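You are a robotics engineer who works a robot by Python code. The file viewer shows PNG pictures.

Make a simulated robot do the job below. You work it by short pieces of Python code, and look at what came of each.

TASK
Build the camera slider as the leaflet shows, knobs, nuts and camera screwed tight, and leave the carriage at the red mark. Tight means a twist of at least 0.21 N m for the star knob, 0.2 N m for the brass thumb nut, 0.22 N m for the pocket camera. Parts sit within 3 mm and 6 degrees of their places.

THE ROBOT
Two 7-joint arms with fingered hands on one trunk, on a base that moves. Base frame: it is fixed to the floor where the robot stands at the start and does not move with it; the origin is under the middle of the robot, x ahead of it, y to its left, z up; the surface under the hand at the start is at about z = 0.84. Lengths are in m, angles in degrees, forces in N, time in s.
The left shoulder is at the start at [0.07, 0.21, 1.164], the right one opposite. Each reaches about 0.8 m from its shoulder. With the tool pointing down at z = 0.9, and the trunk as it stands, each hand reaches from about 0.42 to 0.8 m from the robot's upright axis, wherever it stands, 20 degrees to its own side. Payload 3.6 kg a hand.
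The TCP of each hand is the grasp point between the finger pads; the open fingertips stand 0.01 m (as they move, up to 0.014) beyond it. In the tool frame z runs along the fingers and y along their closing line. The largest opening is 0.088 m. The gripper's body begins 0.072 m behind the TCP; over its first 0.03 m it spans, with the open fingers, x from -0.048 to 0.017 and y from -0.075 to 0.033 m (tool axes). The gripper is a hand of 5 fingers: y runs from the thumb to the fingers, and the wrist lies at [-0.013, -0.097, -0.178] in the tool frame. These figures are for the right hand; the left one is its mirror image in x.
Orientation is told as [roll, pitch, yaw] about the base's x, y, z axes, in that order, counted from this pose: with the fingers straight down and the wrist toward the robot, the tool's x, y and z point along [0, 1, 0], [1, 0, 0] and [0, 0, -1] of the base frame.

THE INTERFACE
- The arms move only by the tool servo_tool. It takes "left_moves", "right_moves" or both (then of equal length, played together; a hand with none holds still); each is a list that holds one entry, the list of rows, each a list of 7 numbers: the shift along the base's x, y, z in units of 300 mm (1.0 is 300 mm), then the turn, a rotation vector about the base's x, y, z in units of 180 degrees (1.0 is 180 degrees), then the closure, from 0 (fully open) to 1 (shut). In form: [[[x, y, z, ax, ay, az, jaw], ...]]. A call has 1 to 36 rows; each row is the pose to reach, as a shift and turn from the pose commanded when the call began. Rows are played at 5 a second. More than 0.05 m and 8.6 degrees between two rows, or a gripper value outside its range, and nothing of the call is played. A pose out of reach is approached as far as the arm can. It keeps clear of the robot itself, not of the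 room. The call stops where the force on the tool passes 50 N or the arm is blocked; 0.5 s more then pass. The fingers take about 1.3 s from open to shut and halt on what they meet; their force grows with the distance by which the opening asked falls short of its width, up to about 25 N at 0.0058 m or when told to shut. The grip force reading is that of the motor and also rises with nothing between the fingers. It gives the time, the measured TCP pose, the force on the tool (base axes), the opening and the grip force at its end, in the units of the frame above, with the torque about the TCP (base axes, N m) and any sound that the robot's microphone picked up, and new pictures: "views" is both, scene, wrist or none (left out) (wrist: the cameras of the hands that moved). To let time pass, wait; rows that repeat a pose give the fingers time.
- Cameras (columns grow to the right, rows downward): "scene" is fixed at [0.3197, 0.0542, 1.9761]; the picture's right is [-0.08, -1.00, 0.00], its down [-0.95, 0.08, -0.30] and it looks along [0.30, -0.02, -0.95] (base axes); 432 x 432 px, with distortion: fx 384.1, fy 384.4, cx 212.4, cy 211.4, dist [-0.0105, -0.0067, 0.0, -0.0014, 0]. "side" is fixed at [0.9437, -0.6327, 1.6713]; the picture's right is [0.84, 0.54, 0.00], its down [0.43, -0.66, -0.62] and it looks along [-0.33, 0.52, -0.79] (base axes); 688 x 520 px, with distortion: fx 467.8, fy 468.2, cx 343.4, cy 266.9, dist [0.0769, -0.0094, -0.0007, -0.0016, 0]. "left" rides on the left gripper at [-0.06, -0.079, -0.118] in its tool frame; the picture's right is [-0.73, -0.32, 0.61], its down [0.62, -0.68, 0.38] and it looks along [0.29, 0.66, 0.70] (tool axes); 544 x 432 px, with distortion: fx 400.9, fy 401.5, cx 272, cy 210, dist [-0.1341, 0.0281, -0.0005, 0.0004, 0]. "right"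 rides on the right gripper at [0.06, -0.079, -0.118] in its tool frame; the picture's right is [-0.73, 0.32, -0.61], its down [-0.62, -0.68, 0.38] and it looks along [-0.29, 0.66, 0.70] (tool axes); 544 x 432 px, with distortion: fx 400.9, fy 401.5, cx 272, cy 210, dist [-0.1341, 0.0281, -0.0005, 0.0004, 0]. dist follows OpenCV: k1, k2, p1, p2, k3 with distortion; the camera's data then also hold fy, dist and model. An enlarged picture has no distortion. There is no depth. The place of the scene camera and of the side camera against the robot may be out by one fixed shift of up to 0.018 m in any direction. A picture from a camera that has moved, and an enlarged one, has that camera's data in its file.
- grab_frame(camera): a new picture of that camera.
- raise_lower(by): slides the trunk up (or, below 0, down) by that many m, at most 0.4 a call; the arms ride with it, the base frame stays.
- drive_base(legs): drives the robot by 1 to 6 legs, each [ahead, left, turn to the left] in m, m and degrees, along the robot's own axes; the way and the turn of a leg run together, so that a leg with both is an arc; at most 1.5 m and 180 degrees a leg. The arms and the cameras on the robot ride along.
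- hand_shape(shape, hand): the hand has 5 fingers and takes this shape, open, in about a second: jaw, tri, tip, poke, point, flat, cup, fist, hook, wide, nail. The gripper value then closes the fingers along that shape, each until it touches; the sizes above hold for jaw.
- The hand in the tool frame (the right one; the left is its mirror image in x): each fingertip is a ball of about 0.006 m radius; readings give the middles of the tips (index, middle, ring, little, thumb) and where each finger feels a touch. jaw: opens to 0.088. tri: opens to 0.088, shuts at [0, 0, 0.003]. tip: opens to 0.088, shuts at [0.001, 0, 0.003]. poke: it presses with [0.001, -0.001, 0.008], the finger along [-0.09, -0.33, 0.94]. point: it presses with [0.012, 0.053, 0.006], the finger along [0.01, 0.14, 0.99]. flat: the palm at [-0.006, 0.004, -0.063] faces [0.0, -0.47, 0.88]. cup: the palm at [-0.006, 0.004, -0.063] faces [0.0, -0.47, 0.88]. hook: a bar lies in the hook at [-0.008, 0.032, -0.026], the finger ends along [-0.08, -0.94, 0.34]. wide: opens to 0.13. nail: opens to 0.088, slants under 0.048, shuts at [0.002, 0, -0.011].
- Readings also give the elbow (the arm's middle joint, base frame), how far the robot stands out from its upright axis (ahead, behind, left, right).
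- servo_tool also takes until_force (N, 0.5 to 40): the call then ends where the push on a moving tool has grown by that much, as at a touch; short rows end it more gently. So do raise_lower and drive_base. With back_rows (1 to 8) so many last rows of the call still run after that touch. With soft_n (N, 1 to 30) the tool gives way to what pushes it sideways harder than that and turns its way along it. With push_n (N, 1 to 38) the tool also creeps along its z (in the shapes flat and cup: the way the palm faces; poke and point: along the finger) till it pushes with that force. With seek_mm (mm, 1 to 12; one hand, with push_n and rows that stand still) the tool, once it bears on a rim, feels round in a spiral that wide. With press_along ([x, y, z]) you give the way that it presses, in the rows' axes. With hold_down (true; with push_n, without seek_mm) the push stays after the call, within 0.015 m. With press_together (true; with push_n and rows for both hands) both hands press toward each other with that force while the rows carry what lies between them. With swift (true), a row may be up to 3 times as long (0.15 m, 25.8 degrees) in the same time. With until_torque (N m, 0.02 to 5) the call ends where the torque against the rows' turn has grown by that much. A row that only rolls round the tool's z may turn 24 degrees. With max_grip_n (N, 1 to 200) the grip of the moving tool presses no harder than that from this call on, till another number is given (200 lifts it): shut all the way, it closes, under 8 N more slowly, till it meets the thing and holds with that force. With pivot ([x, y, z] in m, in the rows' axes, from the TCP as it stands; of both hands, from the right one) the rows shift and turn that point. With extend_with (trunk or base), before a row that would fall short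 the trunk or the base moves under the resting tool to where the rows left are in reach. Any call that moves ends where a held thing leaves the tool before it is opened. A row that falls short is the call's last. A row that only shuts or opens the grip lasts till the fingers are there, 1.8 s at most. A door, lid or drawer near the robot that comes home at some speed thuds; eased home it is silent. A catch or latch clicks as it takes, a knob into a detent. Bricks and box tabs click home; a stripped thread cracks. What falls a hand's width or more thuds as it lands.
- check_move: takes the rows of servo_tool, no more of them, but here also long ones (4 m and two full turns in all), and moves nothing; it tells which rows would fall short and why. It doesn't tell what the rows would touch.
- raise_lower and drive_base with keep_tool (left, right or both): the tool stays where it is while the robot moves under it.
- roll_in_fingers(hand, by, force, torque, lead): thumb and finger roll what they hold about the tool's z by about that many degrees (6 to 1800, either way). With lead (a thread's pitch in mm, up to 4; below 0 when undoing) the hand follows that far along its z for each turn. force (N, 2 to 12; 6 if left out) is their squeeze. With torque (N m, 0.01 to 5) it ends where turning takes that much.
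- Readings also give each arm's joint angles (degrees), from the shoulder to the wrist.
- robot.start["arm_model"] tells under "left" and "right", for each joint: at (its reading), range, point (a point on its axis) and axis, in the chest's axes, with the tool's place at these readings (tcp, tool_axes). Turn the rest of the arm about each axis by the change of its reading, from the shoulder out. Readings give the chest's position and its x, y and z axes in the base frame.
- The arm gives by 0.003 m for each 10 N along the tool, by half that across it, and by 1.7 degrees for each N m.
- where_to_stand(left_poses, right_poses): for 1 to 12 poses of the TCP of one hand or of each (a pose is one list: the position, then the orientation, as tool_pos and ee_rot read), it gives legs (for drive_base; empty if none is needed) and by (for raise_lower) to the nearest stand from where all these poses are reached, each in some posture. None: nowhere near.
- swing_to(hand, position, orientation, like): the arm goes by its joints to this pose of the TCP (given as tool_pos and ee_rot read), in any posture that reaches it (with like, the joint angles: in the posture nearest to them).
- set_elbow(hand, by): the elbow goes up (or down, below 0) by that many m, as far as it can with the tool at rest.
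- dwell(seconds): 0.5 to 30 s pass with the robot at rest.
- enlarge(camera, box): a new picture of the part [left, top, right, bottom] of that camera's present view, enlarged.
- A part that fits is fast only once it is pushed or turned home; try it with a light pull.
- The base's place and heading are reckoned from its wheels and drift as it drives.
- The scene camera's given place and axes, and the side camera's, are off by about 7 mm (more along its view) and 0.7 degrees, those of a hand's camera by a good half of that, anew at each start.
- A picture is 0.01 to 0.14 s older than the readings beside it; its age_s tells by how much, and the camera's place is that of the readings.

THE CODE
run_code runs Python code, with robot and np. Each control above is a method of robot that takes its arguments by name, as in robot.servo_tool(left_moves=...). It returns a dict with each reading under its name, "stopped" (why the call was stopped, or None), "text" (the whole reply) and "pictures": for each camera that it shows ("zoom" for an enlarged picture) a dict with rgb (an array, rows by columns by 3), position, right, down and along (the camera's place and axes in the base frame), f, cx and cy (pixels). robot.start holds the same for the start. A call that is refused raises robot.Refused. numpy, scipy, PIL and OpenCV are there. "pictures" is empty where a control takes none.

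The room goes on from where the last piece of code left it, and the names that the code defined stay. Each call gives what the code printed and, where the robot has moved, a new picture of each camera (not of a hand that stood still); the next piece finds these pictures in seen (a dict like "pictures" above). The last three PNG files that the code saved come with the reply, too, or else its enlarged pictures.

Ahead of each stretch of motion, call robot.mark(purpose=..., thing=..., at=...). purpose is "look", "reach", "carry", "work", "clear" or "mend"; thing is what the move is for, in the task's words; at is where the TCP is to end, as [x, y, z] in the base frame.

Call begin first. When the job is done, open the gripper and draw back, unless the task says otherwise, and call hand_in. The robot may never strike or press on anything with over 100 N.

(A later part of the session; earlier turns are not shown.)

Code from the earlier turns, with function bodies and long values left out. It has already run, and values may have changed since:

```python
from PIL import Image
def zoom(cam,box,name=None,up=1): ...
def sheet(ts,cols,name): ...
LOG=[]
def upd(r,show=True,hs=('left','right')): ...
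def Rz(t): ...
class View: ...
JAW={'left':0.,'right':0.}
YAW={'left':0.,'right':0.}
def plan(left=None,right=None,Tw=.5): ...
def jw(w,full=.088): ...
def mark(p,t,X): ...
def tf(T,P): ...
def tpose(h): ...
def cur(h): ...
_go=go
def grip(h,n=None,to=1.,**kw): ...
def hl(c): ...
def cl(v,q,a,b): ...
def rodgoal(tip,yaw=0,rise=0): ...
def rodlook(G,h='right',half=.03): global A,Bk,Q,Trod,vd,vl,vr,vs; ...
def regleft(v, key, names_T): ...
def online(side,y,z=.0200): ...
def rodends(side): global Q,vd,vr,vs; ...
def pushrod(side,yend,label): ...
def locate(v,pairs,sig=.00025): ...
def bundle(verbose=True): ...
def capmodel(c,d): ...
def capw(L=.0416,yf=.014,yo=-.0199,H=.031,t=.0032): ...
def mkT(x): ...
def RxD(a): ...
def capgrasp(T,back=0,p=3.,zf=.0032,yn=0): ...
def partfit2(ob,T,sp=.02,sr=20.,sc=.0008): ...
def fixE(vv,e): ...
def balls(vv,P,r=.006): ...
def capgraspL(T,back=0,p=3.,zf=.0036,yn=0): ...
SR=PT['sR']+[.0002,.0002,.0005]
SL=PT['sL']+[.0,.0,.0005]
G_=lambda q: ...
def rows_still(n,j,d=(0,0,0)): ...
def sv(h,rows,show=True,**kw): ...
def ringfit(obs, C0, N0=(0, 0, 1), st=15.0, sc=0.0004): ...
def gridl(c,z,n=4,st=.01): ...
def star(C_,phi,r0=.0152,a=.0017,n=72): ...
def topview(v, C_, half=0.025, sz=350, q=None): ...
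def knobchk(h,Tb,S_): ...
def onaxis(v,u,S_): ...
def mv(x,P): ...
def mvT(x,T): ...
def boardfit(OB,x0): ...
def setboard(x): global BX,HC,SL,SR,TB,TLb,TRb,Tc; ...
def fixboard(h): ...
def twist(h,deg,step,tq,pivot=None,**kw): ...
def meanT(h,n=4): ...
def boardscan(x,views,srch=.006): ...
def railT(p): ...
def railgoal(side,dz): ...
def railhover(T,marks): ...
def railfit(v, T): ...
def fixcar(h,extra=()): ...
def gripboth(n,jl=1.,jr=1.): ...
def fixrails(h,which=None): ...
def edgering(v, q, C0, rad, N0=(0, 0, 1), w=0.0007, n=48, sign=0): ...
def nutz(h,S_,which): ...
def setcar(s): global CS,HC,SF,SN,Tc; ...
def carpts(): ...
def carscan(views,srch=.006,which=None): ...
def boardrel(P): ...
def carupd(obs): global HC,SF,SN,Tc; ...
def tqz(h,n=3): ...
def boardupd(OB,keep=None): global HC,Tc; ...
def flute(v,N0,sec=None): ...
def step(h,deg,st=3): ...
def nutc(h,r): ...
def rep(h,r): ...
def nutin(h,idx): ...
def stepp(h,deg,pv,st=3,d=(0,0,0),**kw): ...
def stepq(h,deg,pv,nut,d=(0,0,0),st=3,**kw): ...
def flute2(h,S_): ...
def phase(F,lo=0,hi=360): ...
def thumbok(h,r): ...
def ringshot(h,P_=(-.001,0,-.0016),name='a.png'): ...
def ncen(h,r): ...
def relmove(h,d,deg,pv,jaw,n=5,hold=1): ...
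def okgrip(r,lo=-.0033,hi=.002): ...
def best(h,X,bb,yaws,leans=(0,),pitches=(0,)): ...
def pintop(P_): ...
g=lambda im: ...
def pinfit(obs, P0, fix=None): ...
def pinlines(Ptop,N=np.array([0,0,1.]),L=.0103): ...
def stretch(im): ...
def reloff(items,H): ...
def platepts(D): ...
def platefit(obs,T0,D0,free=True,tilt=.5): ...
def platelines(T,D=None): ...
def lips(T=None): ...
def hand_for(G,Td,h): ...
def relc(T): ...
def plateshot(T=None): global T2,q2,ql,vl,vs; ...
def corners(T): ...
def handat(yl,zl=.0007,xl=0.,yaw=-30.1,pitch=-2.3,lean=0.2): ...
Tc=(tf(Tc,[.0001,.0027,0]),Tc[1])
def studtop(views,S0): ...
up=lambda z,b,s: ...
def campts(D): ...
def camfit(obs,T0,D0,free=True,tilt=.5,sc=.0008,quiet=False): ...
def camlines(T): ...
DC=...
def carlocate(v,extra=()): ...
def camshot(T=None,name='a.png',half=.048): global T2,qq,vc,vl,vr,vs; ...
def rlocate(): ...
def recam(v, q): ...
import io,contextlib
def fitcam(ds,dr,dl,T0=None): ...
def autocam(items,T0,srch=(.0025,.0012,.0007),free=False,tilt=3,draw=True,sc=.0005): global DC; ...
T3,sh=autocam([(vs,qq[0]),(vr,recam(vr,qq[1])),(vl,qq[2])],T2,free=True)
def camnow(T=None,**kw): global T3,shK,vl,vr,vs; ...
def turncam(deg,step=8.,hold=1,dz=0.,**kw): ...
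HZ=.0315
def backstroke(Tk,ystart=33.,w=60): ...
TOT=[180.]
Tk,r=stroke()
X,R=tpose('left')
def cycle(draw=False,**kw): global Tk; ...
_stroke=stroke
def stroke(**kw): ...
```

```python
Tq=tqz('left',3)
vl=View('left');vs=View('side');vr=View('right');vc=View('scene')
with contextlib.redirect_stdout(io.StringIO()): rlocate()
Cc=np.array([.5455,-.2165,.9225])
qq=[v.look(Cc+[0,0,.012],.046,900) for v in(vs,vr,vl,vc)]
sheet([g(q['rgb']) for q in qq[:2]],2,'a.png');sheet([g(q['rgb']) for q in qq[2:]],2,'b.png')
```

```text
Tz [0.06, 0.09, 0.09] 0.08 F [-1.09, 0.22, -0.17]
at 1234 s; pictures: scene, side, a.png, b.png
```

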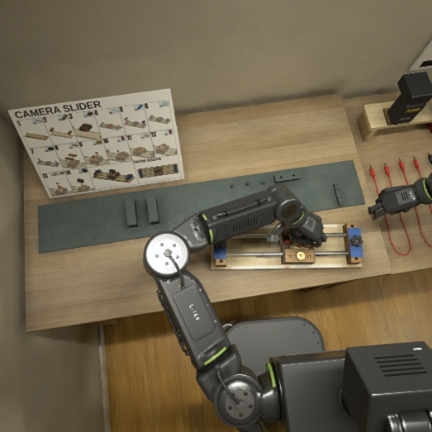

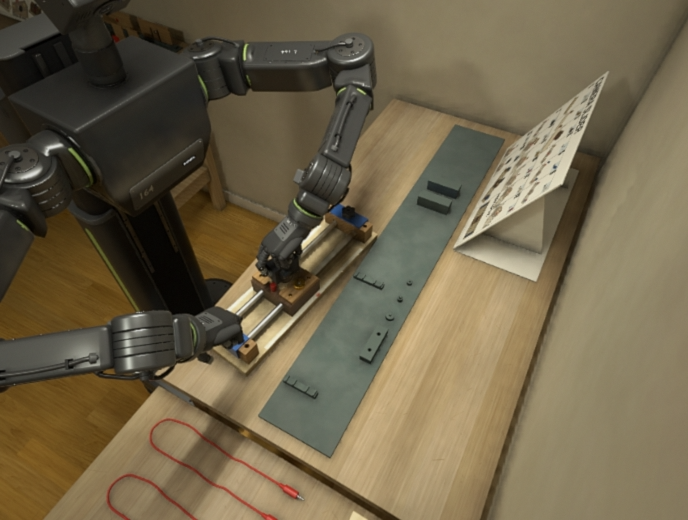

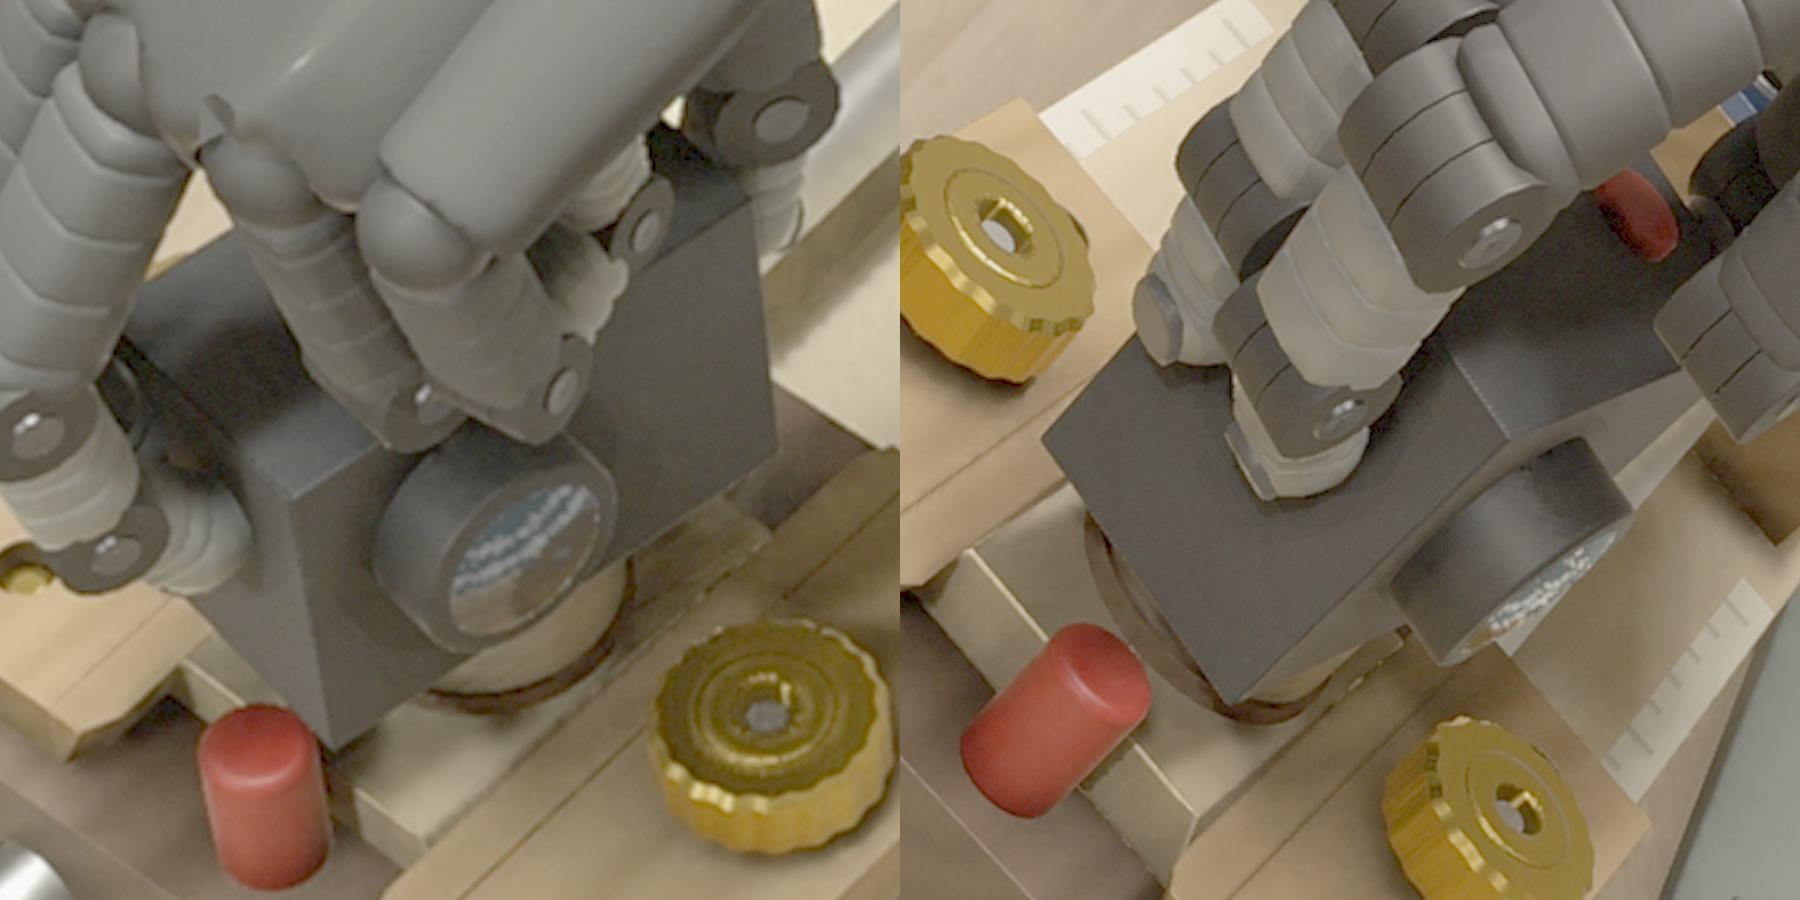

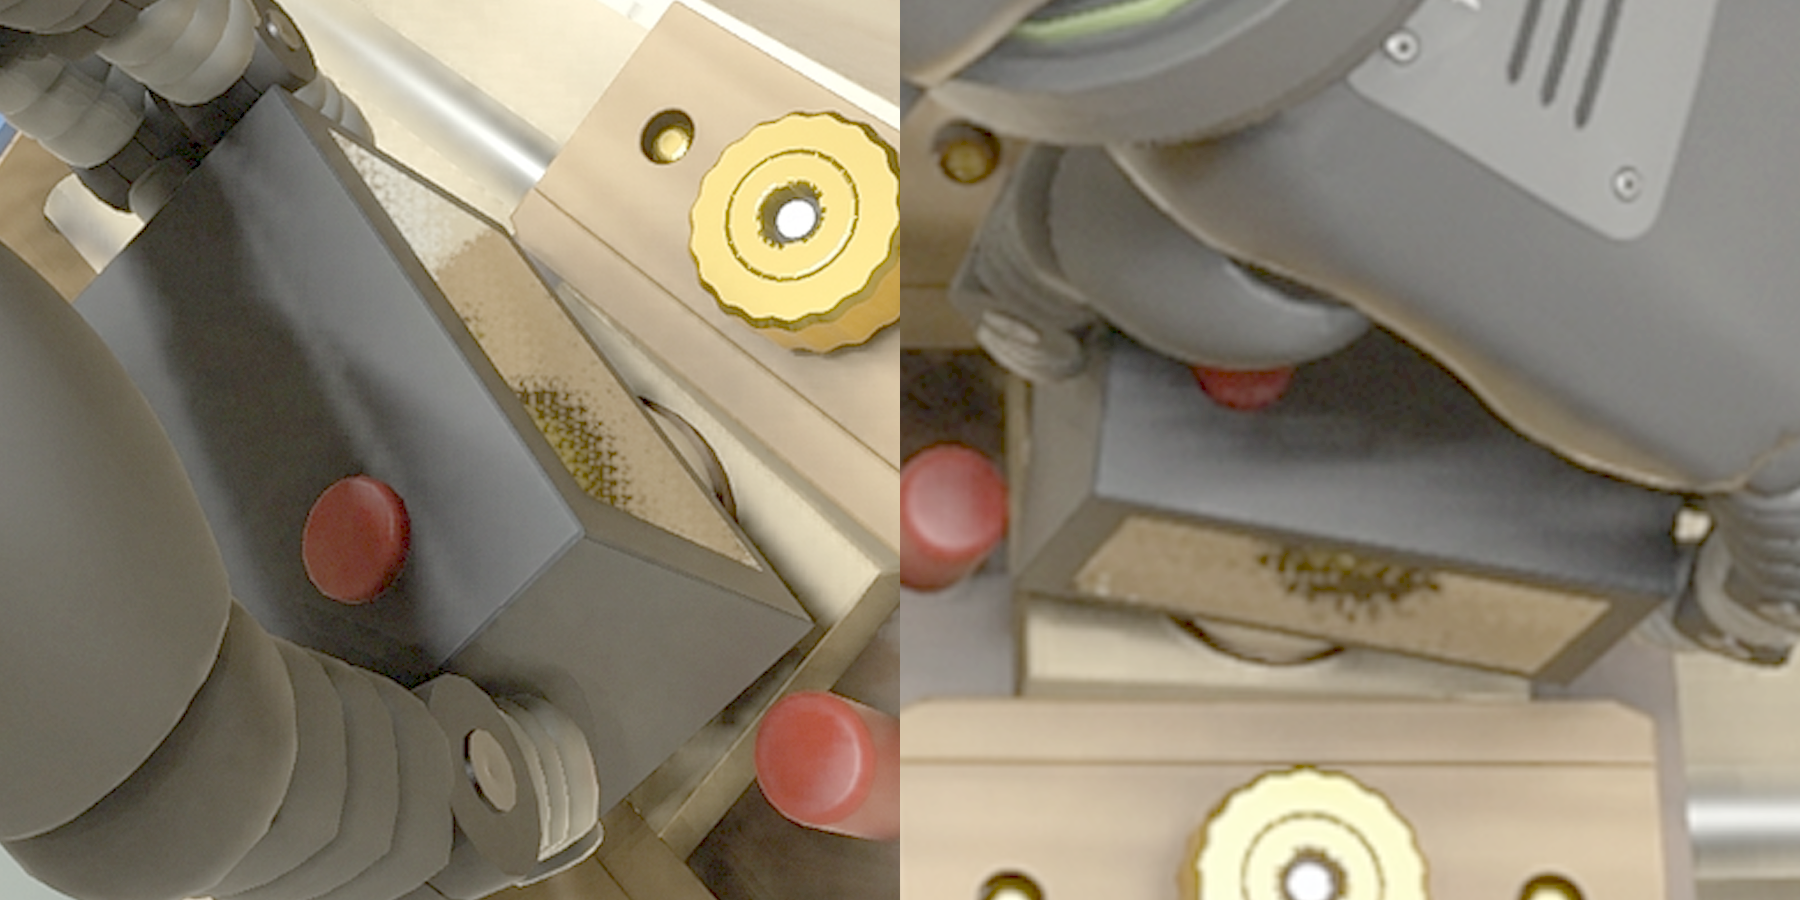

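```python
T0=(np.array([.5455,-.2165,.923]),Rz(np.radians(73)))
T3,_,sh=camfit([(vs,qq[0],dict(tNR=(293,498),bNR=(334,750),bFR=(777,450))),(vr,qq[1],dict(bNL=(141,440),bNR=(329,706),tNR=(610,440),btn=(740,213))),(vl,qq[2],dict(tNL=(276,85),tFL=(583,530),bFL=(812,626),btn=(352,539))),(vc,qq[3],dict(tFL=(197,493),bFL=(130,592),bNL=(653,682)))],T0,DC,False,tilt=3,sc=.0007)
print(carscan((vs,vc,vl),.006,which=(2,3,4,5)))
print([ (L['t'],L['left_ft_torque'][2]) for L in LOG[-40:] if 'left_ft_torque' in L])
```

```text
camera [ 0.5446 -0.2143  0.9219] yaw 74.34 normal [ 0.012 -0.004  1.   ] D [28.78 15.73 41.71 15.79] rms 0.51 cam [ 0.2 -0.  -0.1 -0.9 -0.7 -0.3 -1.7 -1.7  0.1  0.3  0.5  0.1]
[('side', 2, array([ 0.3, -1.3]), np.float32(2.0)), ('side', 3, array([-1.6, -1.2]), np.float32(2.9)), ('side', 4, array([-1.8,  0.1]), np.float32(2.6)), ('side', 5, array([-2.1,  2.7]), np.float32(1.2)), ('scene', 2, array([-0.3, -1. ]), np.float32(2.4)), ('scene', 3, array([ 6.9, -5.9]), np.float32(1.5)), ('scene', 4, array([-2. ,  0.6]), np.float32(3.7)), ('scene', 5, array([-0.7,  0.4]), np.float32(3.8)), ('left', 2, array([1.2, 1.6]), np.float32(2.2)), ('left', 3, array([ 3.1, -4.8]), np.float32(0.9)), ('left', 4, array([-0.3,  3.1]), np.float32(3.1)), ('left', 5, array([1.1, 3.1]), np.float32(3.5))]
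[(1111.9, -0.02), (1113.7, 0.0), (1115.3, -0.01), (1117.0, 0.01), (1119.9, 0.03), (1121.5, 0.02), (1124.9, 0.02), (1126.0, 0.01), (1127.6, 0.01), (1129.2, -0.02), (1131.7, -0.01), (1133.6, -0.01), (1137.6, -0.04), (1140.9, -0.01), (1144.5, 0.0), (1148.1, 0.0), (1150.3, -0.02), (1150.8, 0.0), (1152.0, -0.01), (1153.2, 0.01), (1156.2, 0.01), (1159.4, 0.03), (1160.9, 0.0), (1165.5, -0.01), (1171.0, 0.03), (1176.0, -0.02), (1181.5, 0.03), (1186.3, -0.03), (1191.6, 0.02), (1196.4, -0.01), (1202.1, 0.03), (1206.9, 0.0), (1212.3, 0.02), (1217.6, 0.02), (1222.6, 0.04), (1228.1, 0.01), (1232.8, 0.12), (1233.3, 0.06), (1233.8, 0.09), (1234.3, 0.09)]
at 1234 s; pictures: c.png
```

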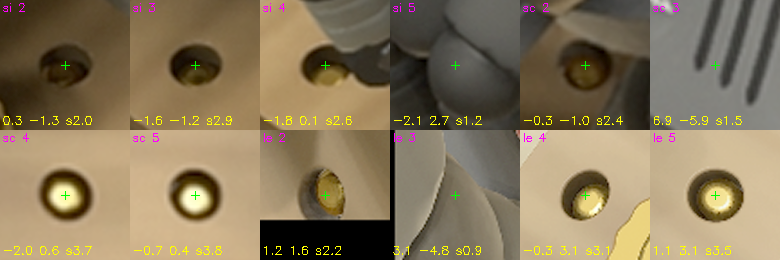

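```python
KL=np.array([SL[0],SL[1],.9236]);KR=np.array([SR[0],SR[1],.9236]);print(KL,KR)
ts=[]
for v,p in((vs,KL),(vs,KR),(vc,KR),(vr,KR)):
    ts.append(topview(v,p,.028,450))
for v,p in((vs,tf(Tc,[.04,0,.022])),(vr,tf(Tc,[.04,0,.022])),(vr,tf(Tc,[-.04,0,.022])),(vl,tf(Tc,[-.04,0,.022]))):
    ts.append(topview(v,p,.016,450))
sheet(ts,4,'a.png')
z3=zoom('scene',[125,135,197,207]);im=Image.fromarray(g(z3['rgb']))
Image.fromarray(np.hstack([np.array(im.crop(b).resize((720,720),Image.BICUBIC)) for b in((65,201,125,261),(271,172,331,232))])).save('b.png')
```

```text
[0.5605 0.0055 0.9236] [ 0.5321 -0.3732  0.9236]
at 1234 s; pictures: a.png, b.png
```

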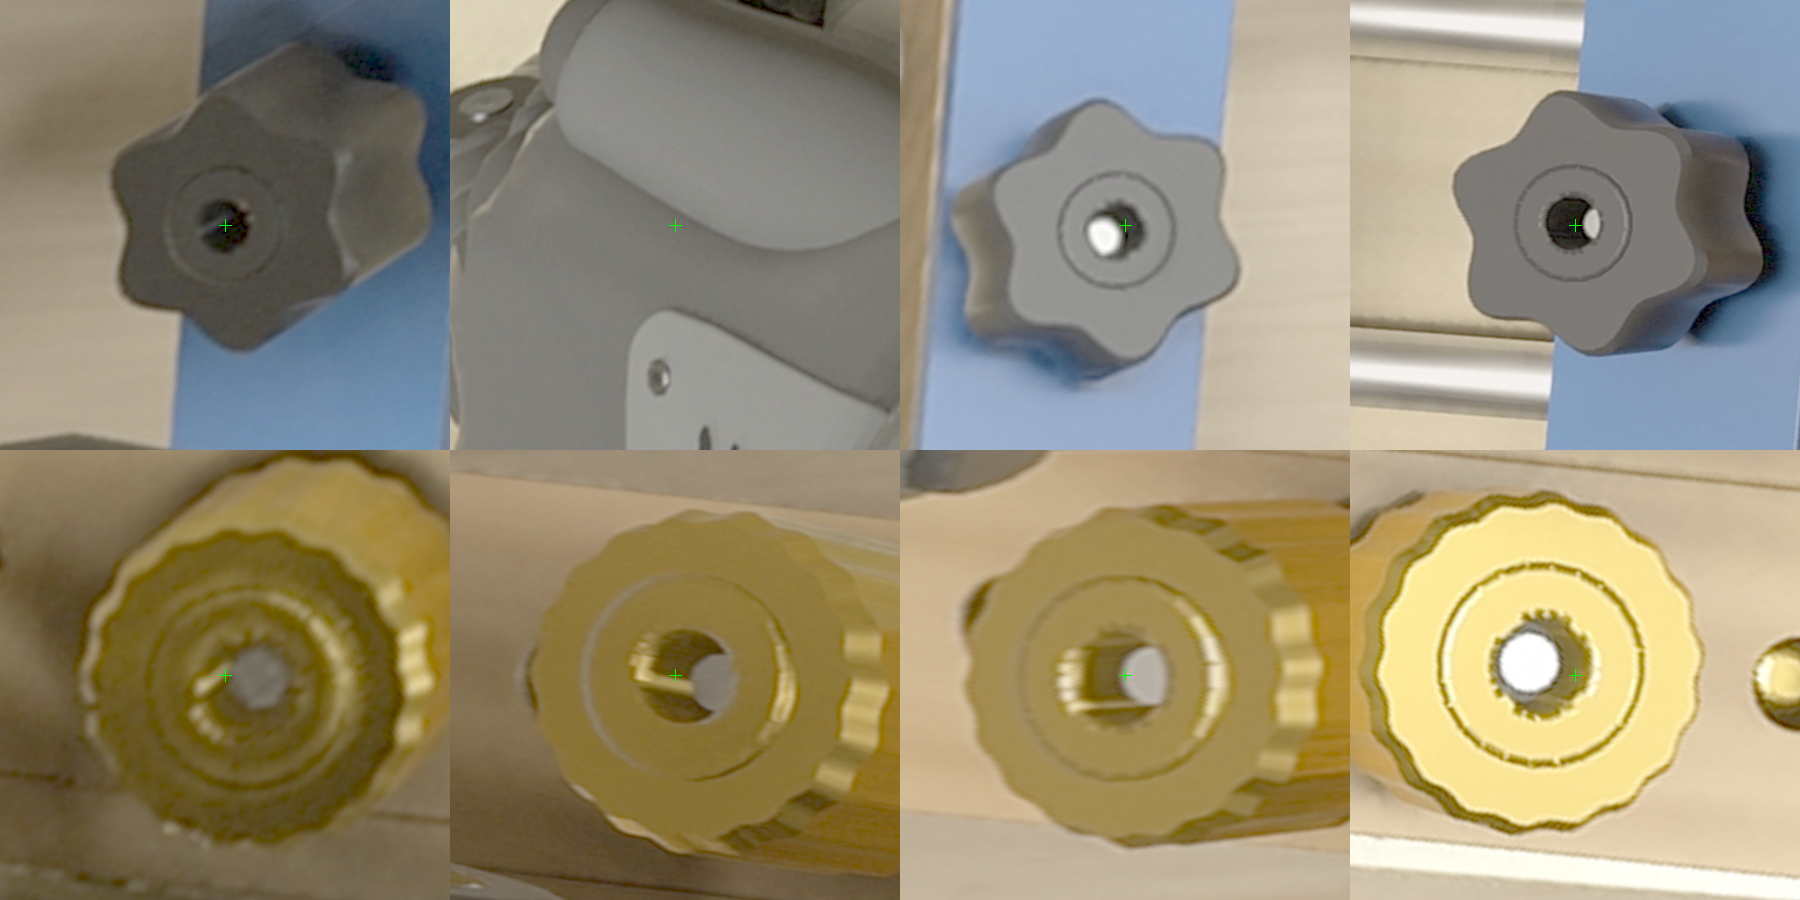

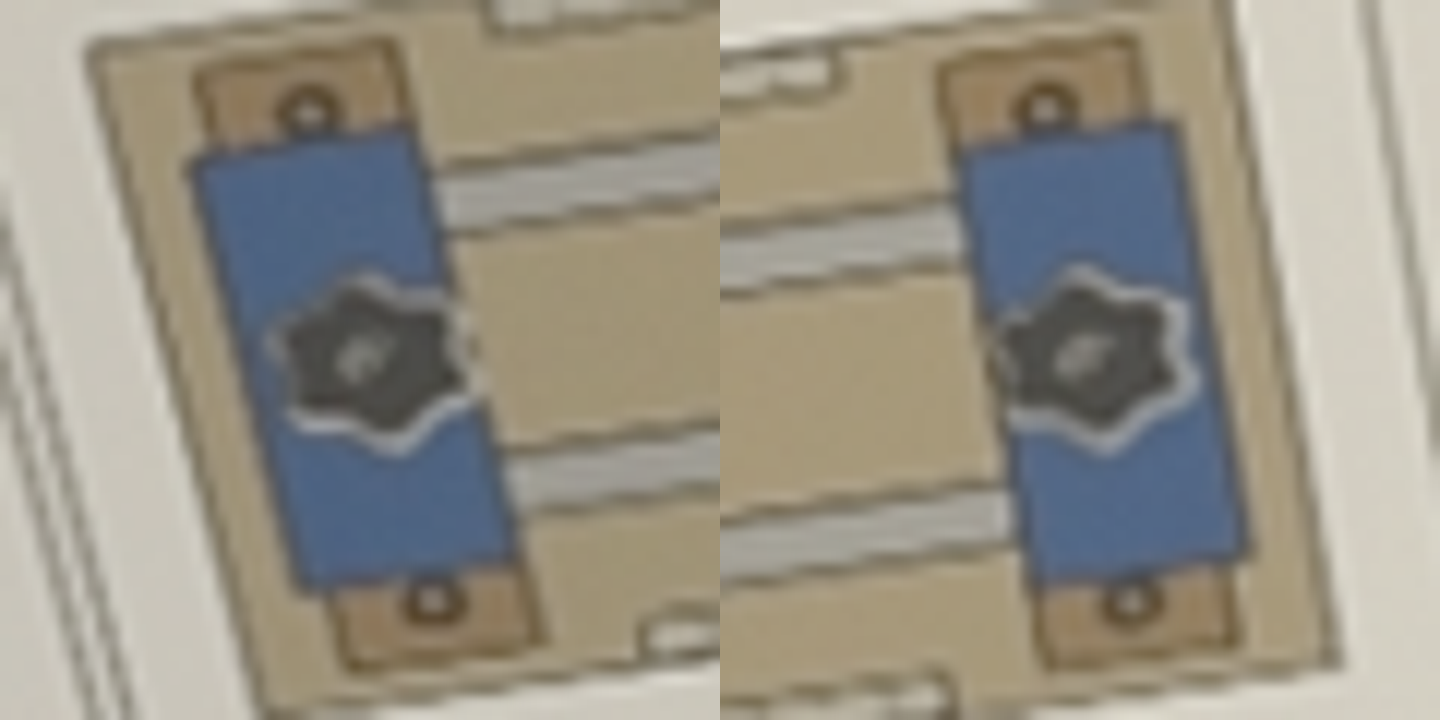

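```python
def btnyaw():
    # camera's yaw in the left hand from the button and corners is slow; use hand yaw + touch instead
    return cur('left')[3]
mark('work','pocket camera',cur('left')[:3])
r=grip('left',24);Tq=tqz('left',2)
for i in range(3):
    r=stepq('left',3,[0,0,0],[0,0,0],d=(0,0,.0004));Tq=tqz('left',2)
    if Tq>.2: break
```

```text
t 1235.0 stopped: None
  left [0.546, -0.2171, 0.9534] [-0.2, -0.1, -114.0] F [-0.2, -0.3, -0.8] T [0.01, 0.01, 0.19] w 0.0485 g 24.1 q [99.4, 28.9, -102.7, 103.4, 125.4, -54.1, -52.5]
   | left_mean force: [-0.73, -0.23, -0.08]
   | left_touch: [[-0.0081, 0.0305, 0.0031], [0.0068, 0.0289, 0.0032], -, -, [0.0012, -0.0299, 0.0026]]
   | right_mean force: [0.13, 0.14, 0.12]
   | left joints allow a turn about the tool's z of: [60.0, -40.0]
   tips [[-0.0088, 0.0329, 0.0031], [0.0064, 0.0314, 0.0024], [0.0207, -0.0037, -0.054], [0.0309, -0.0052, -0.0584], [-0.0004, -0.0329, 0.003]]
Tz [0.15, 0.18] 0.165 F [-0.99, 0.07, -0.24]
yaw -116.6 Tz 0.17 F [-0.3, -1.2, -0.3] g 24.1 tips [[-8.8, 32.9, 3.1], [6.4, 31.4, 2.4], [20.7, -3.7, -54.0], [-0.4, -32.9, 3.0]] touch [[-0.0095, 0.0299, 0.0032], [0.0052, 0.0284, 0.0033], None, None, [-0.0005, -0.03, 0.0041]] None
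   F tool [0.3 1.2 0.3] Tz about nut 0.17 other F [0.4, 0.7, 0.2]
Tz [0.23, 0.24] 0.235 F [-1.08, -0.66, -0.22]
at 1238 s; pictures: scene, left, side
```

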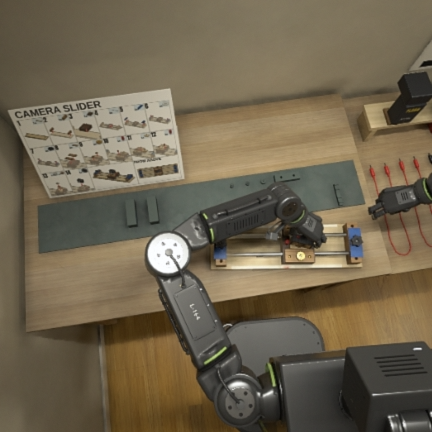

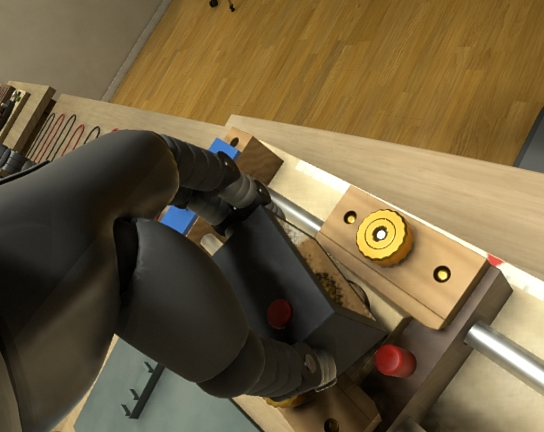

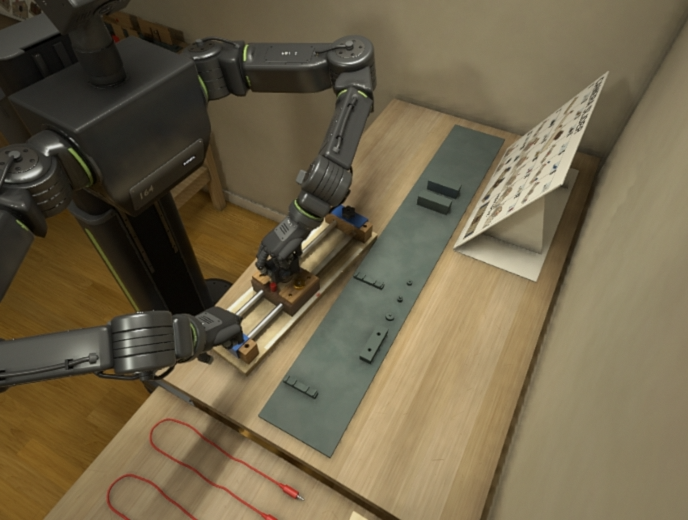

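```python
q_old=qq[3]
vc=View('scene');vs=View('side');vl=View('left');vr=View('right')
q_new=vc.look(Cc+[0,0,.012],.046,900)
sheet([g(q_old['rgb']),g(q_new['rgb'])],2,'a.png')
OB=boardscan(BX,(vs,vc),.003);print([(o[1],round(float(o[3]),1)) for o in OB])
```

```text
[('Ln', 1.9), ('Lf', 3.2), ('Rn', 1.5), ('Rf', 3.1), ('cl', 0.9), ('cr', 1.3), ('Ln', 2.7), ('Lf', 0.2), ('Rn', 2.8), ('Rf', 2.9), ('cl', 0.6), ('cr', 1.3)]
at 1238 s; pictures: a.png, c.png
```

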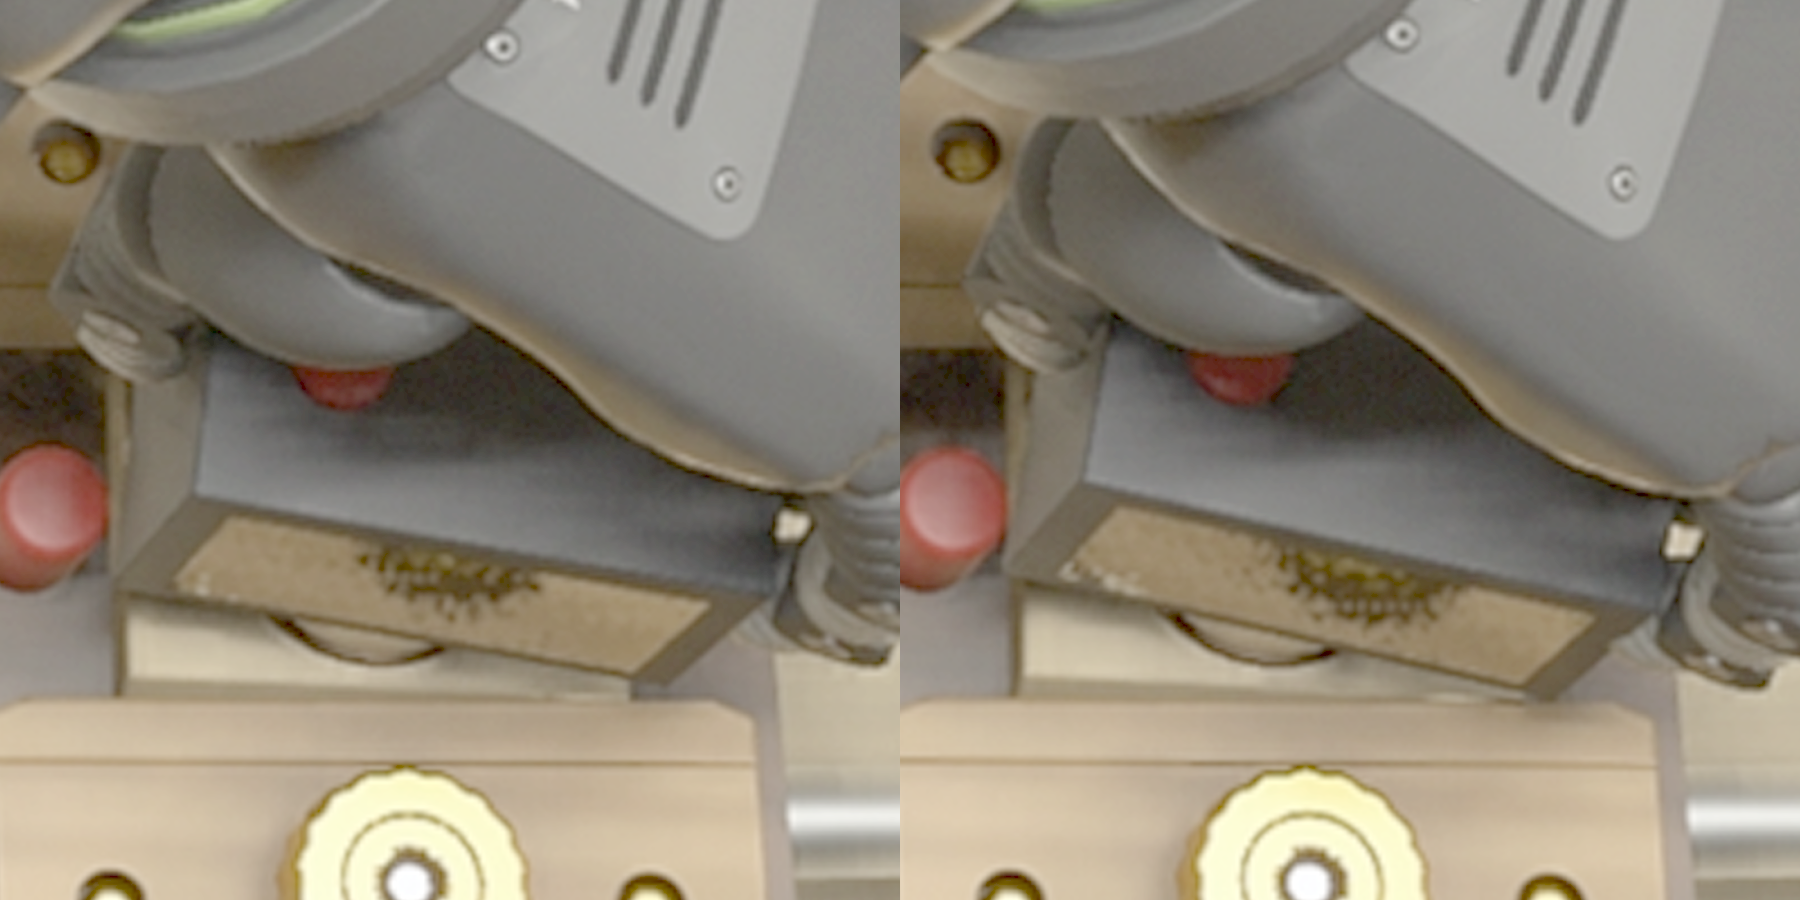

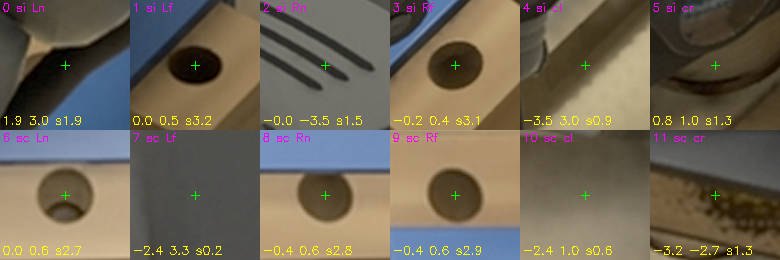

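```python
r=stepq('left',3,[0,0,0],[0,0,0],d=(0,0,.0003));Tq=tqz('left',3)
vc=View('scene');q_new2=vc.look(Cc+[0,0,.012],.046,900)
sheet([g(q_new['rgb']),g(q_new2['rgb'])],2,'a.png')
```

```text
yaw -119.4 Tz 0.15 F [-1.2, -1.4, 1.0] g 24.1 tips [[-8.8, 32.9, 3.1], [6.4, 31.4, 2.4], [20.7, -3.7, -54.0], [-1.3, -33.4, 2.6]] touch [[-0.008, 0.0303, 0.0033], [0.0072, 0.0265, 0.0031], None, None, [-0.0015, -0.0304, 0.0026]] None
   F tool [-0.4  1.8 -1. ] Tz about nut 0.15 other F [1.2, 0.4, -0.1]
Tz [0.23, 0.18, 0.22] 0.21 F [-1.57, -0.09, 1.01]
at 1240 s; pictures: scene, side, a.png
```

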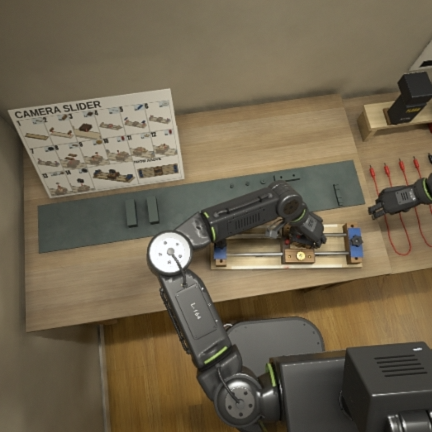

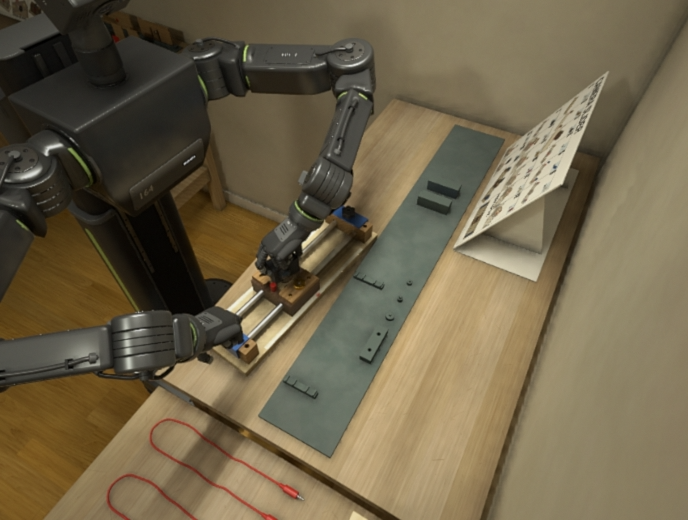

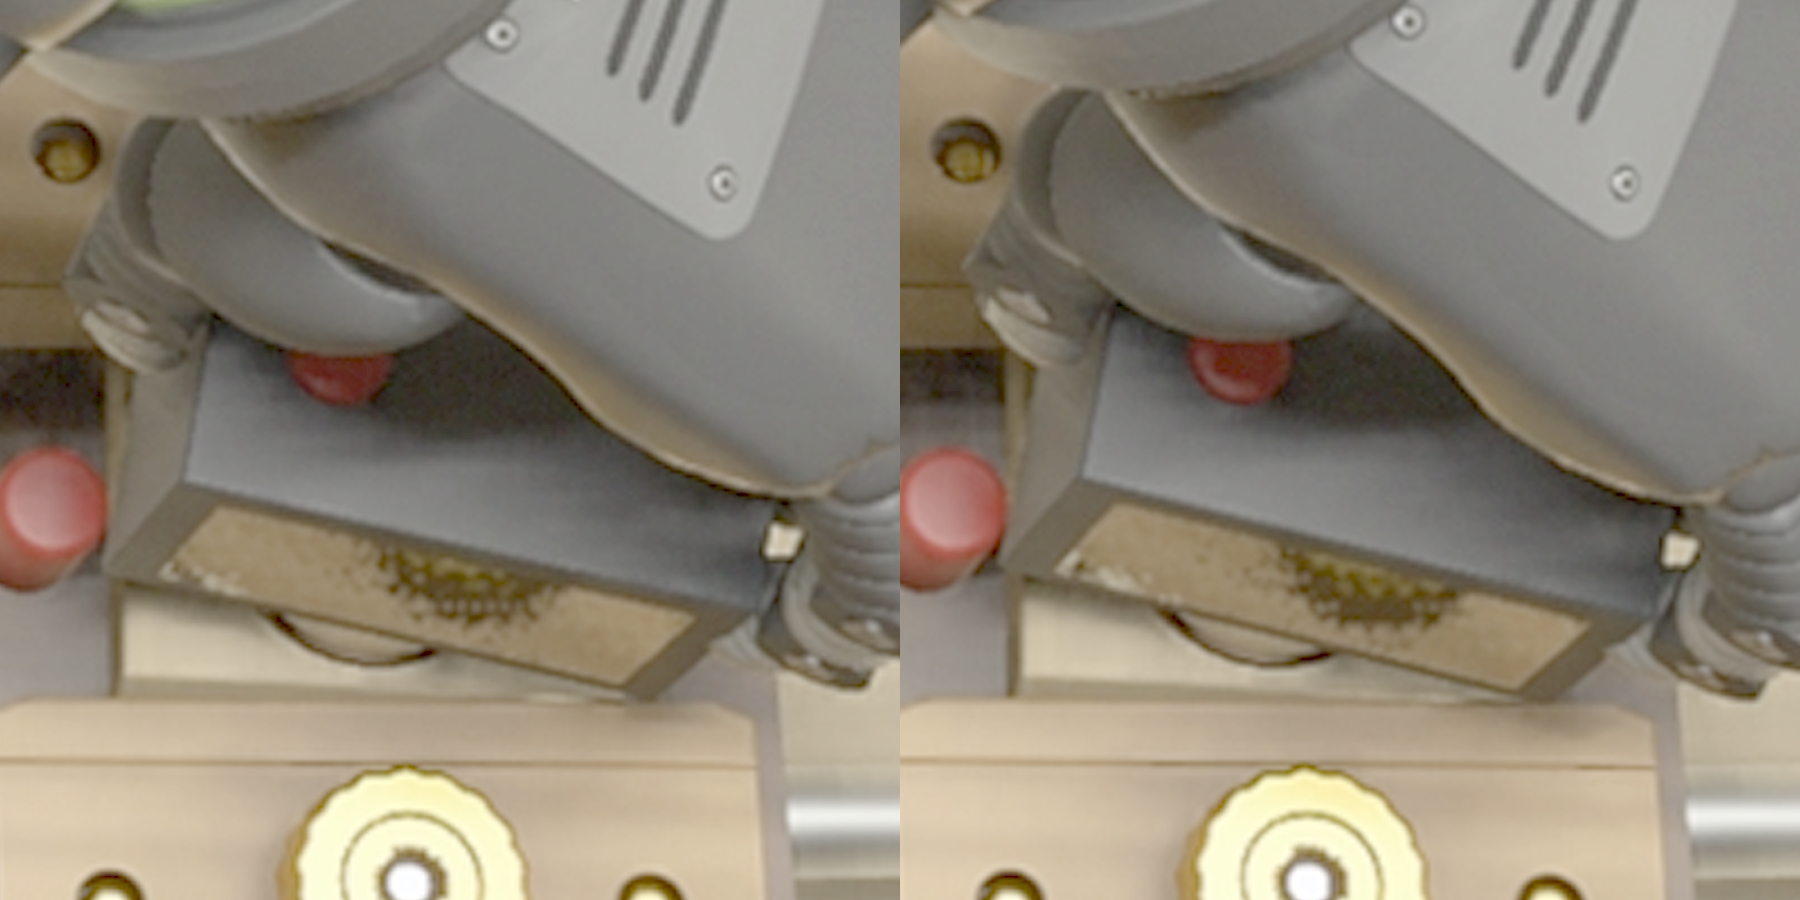

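```python
def camang(v=None,Tk=None):
    # yaw of the camera from its near edges in the scene picture (rectified on its top plane)
    vc=View('scene');C_=np.array([.5446,-.2143,.9645]);im=topview(vc,C_,.04,800);return im
r=stepq('left',6,[0,0,0],[0,0,0]);Tq=tqz('left',4)
vc=View('scene');q_new3=vc.look(Cc+[0,0,.012],.046,900)
sheet([g(q_new2['rgb']),g(q_new3['rgb'])],2,'a.png')
```

```text
yaw -125.4 Tz 0.25 F [-1.0, 1.9, 1.3] g 23.4 tips [[-7.0, 33.1, 3.1], [6.2, 30.4, 2.9], [20.7, -3.7, -54.0], [-1.4, -33.3, 2.5]] touch [[-0.0078, 0.03, 0.0032], [0.0078, 0.0271, 0.0033], None, None, [0.0001, -0.0302, 0.0016]] None
   F tool [-1.9 -1.  -1.3] Tz about nut 0.25 other F [0.3, -0.1, 0.6]
Tz [0.26, 0.26, 0.25, 0.29] 0.265 F [-1.75, 1.39, 1.31]
at 1243 s; pictures: scene, left, side, a.png
```

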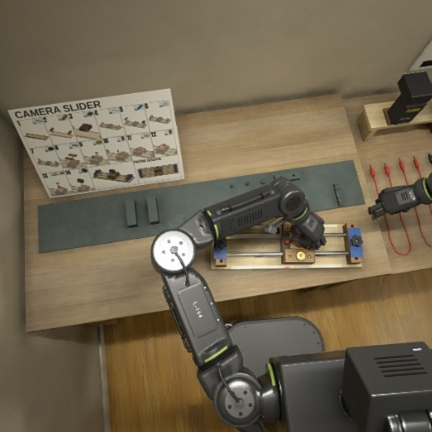

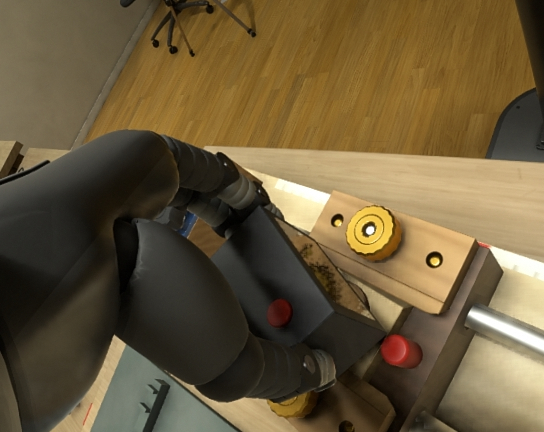

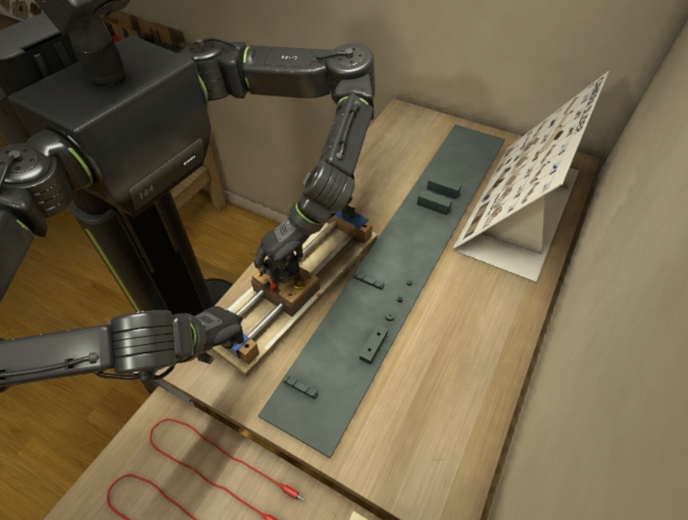

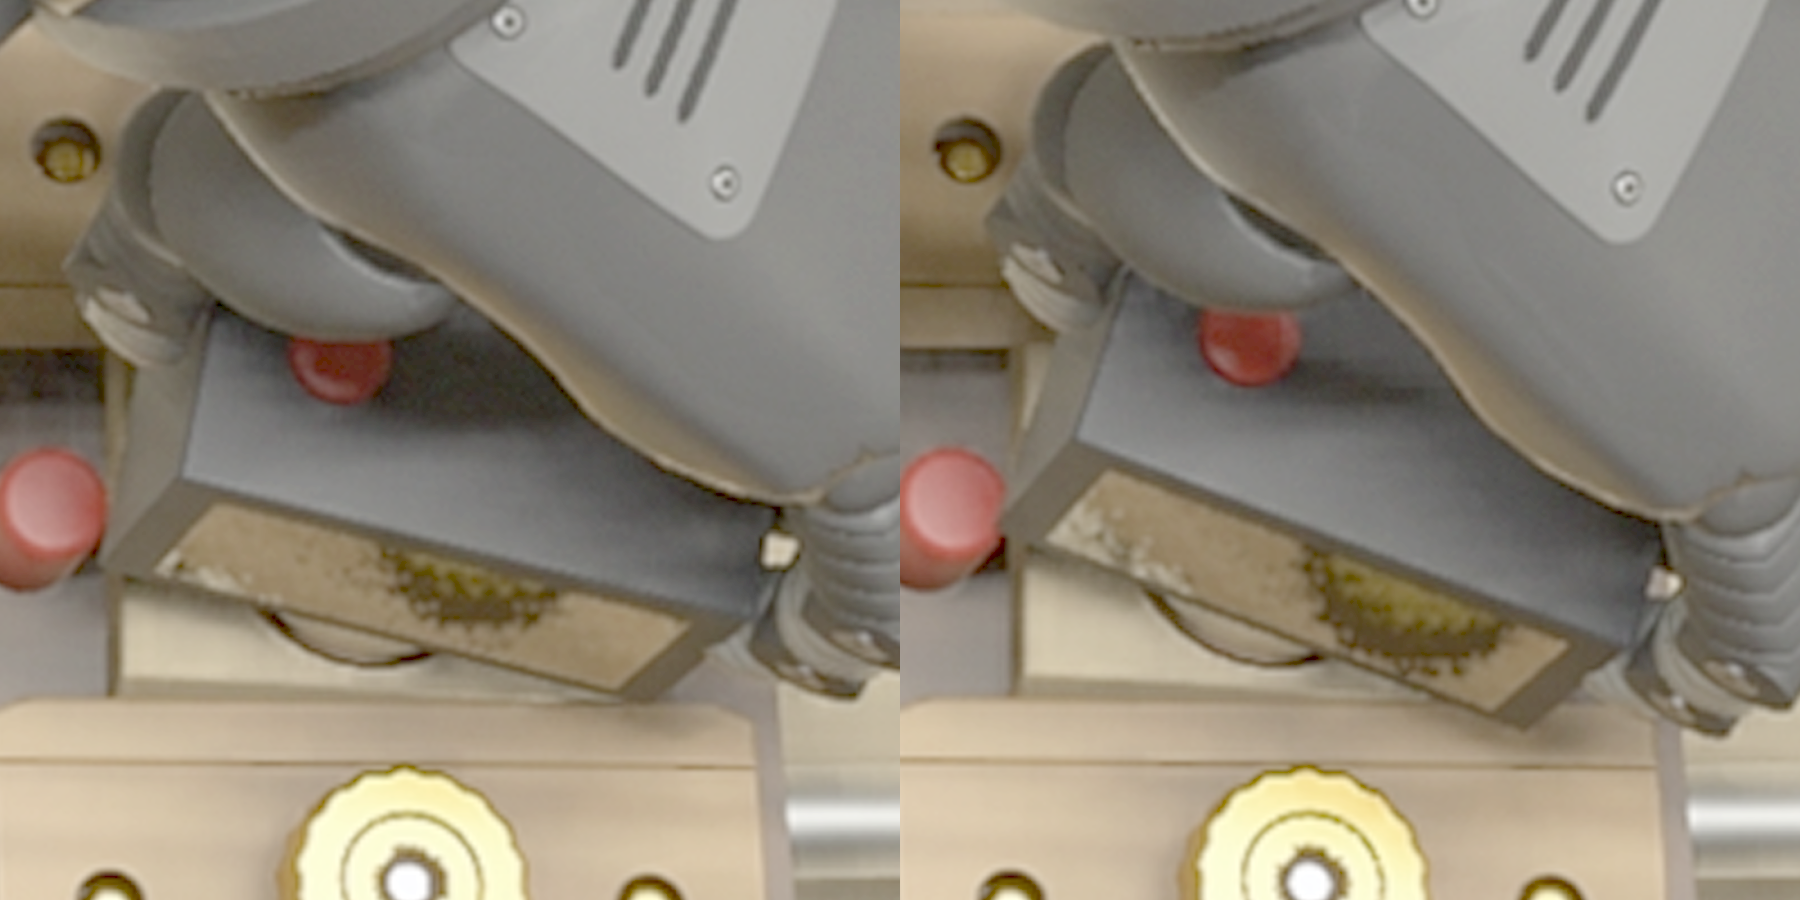

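```python
import inspect
print(Tc, BX)
print(boardrel(Tc[0]))
```

```text
(array([ 0.5453, -0.2124,  0.8971]), array([[ 0.9973,  0.0737, -0.0001],
       [-0.0737,  0.9973, -0.0008],
       [ 0.    ,  0.0008,  1.    ]])) [ 0.0143 -0.0014 -0.0722]
[  1.0551 -29.0877]
at 1243 s; pictures: none, as the robot has not moved
```

```python
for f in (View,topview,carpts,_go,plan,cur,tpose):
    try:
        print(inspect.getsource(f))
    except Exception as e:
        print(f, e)
vs=View('side');vc=View('scene');vr=View('right')
C=np.array([.546,-.19,.86])
ts=[vs.look(C,.14,600),vc.look(C,.14,600),vr.look(C,.14,600)]
sheet([g(t) for t in ts],3,'a.png')
```

```text
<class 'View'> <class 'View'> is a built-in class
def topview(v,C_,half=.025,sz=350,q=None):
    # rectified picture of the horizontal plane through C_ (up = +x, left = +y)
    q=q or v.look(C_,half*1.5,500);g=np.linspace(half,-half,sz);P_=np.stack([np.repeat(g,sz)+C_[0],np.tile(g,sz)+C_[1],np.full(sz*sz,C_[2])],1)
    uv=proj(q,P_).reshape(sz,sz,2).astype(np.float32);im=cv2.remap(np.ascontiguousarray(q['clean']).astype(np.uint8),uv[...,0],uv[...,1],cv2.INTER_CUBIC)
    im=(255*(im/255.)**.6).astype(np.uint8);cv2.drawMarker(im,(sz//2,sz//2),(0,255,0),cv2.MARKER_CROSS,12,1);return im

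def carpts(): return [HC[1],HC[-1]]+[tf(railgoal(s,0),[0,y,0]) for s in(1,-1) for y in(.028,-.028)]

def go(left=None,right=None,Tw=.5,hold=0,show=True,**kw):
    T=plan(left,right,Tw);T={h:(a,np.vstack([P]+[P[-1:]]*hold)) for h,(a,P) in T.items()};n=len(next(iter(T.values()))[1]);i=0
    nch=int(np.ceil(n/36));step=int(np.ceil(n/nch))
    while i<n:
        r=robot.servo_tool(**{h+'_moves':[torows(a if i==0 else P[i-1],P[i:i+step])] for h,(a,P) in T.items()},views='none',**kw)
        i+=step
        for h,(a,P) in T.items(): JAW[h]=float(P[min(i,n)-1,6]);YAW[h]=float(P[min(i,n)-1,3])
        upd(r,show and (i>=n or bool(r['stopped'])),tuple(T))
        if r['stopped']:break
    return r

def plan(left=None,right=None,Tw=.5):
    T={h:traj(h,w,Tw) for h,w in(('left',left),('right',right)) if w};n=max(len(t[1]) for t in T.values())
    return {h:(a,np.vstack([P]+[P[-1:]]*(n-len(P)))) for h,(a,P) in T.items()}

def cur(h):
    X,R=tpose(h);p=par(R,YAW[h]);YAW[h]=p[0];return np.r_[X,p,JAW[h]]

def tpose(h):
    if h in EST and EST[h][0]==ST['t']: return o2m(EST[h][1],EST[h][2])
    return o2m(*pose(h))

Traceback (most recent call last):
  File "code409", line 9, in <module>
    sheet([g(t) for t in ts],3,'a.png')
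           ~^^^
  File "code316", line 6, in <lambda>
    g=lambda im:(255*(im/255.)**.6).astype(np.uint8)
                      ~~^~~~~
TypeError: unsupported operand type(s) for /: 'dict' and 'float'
at 1243 s; pictures: 2791_zoom.png, 2792_zoom.png, 2793_zoom.png
```

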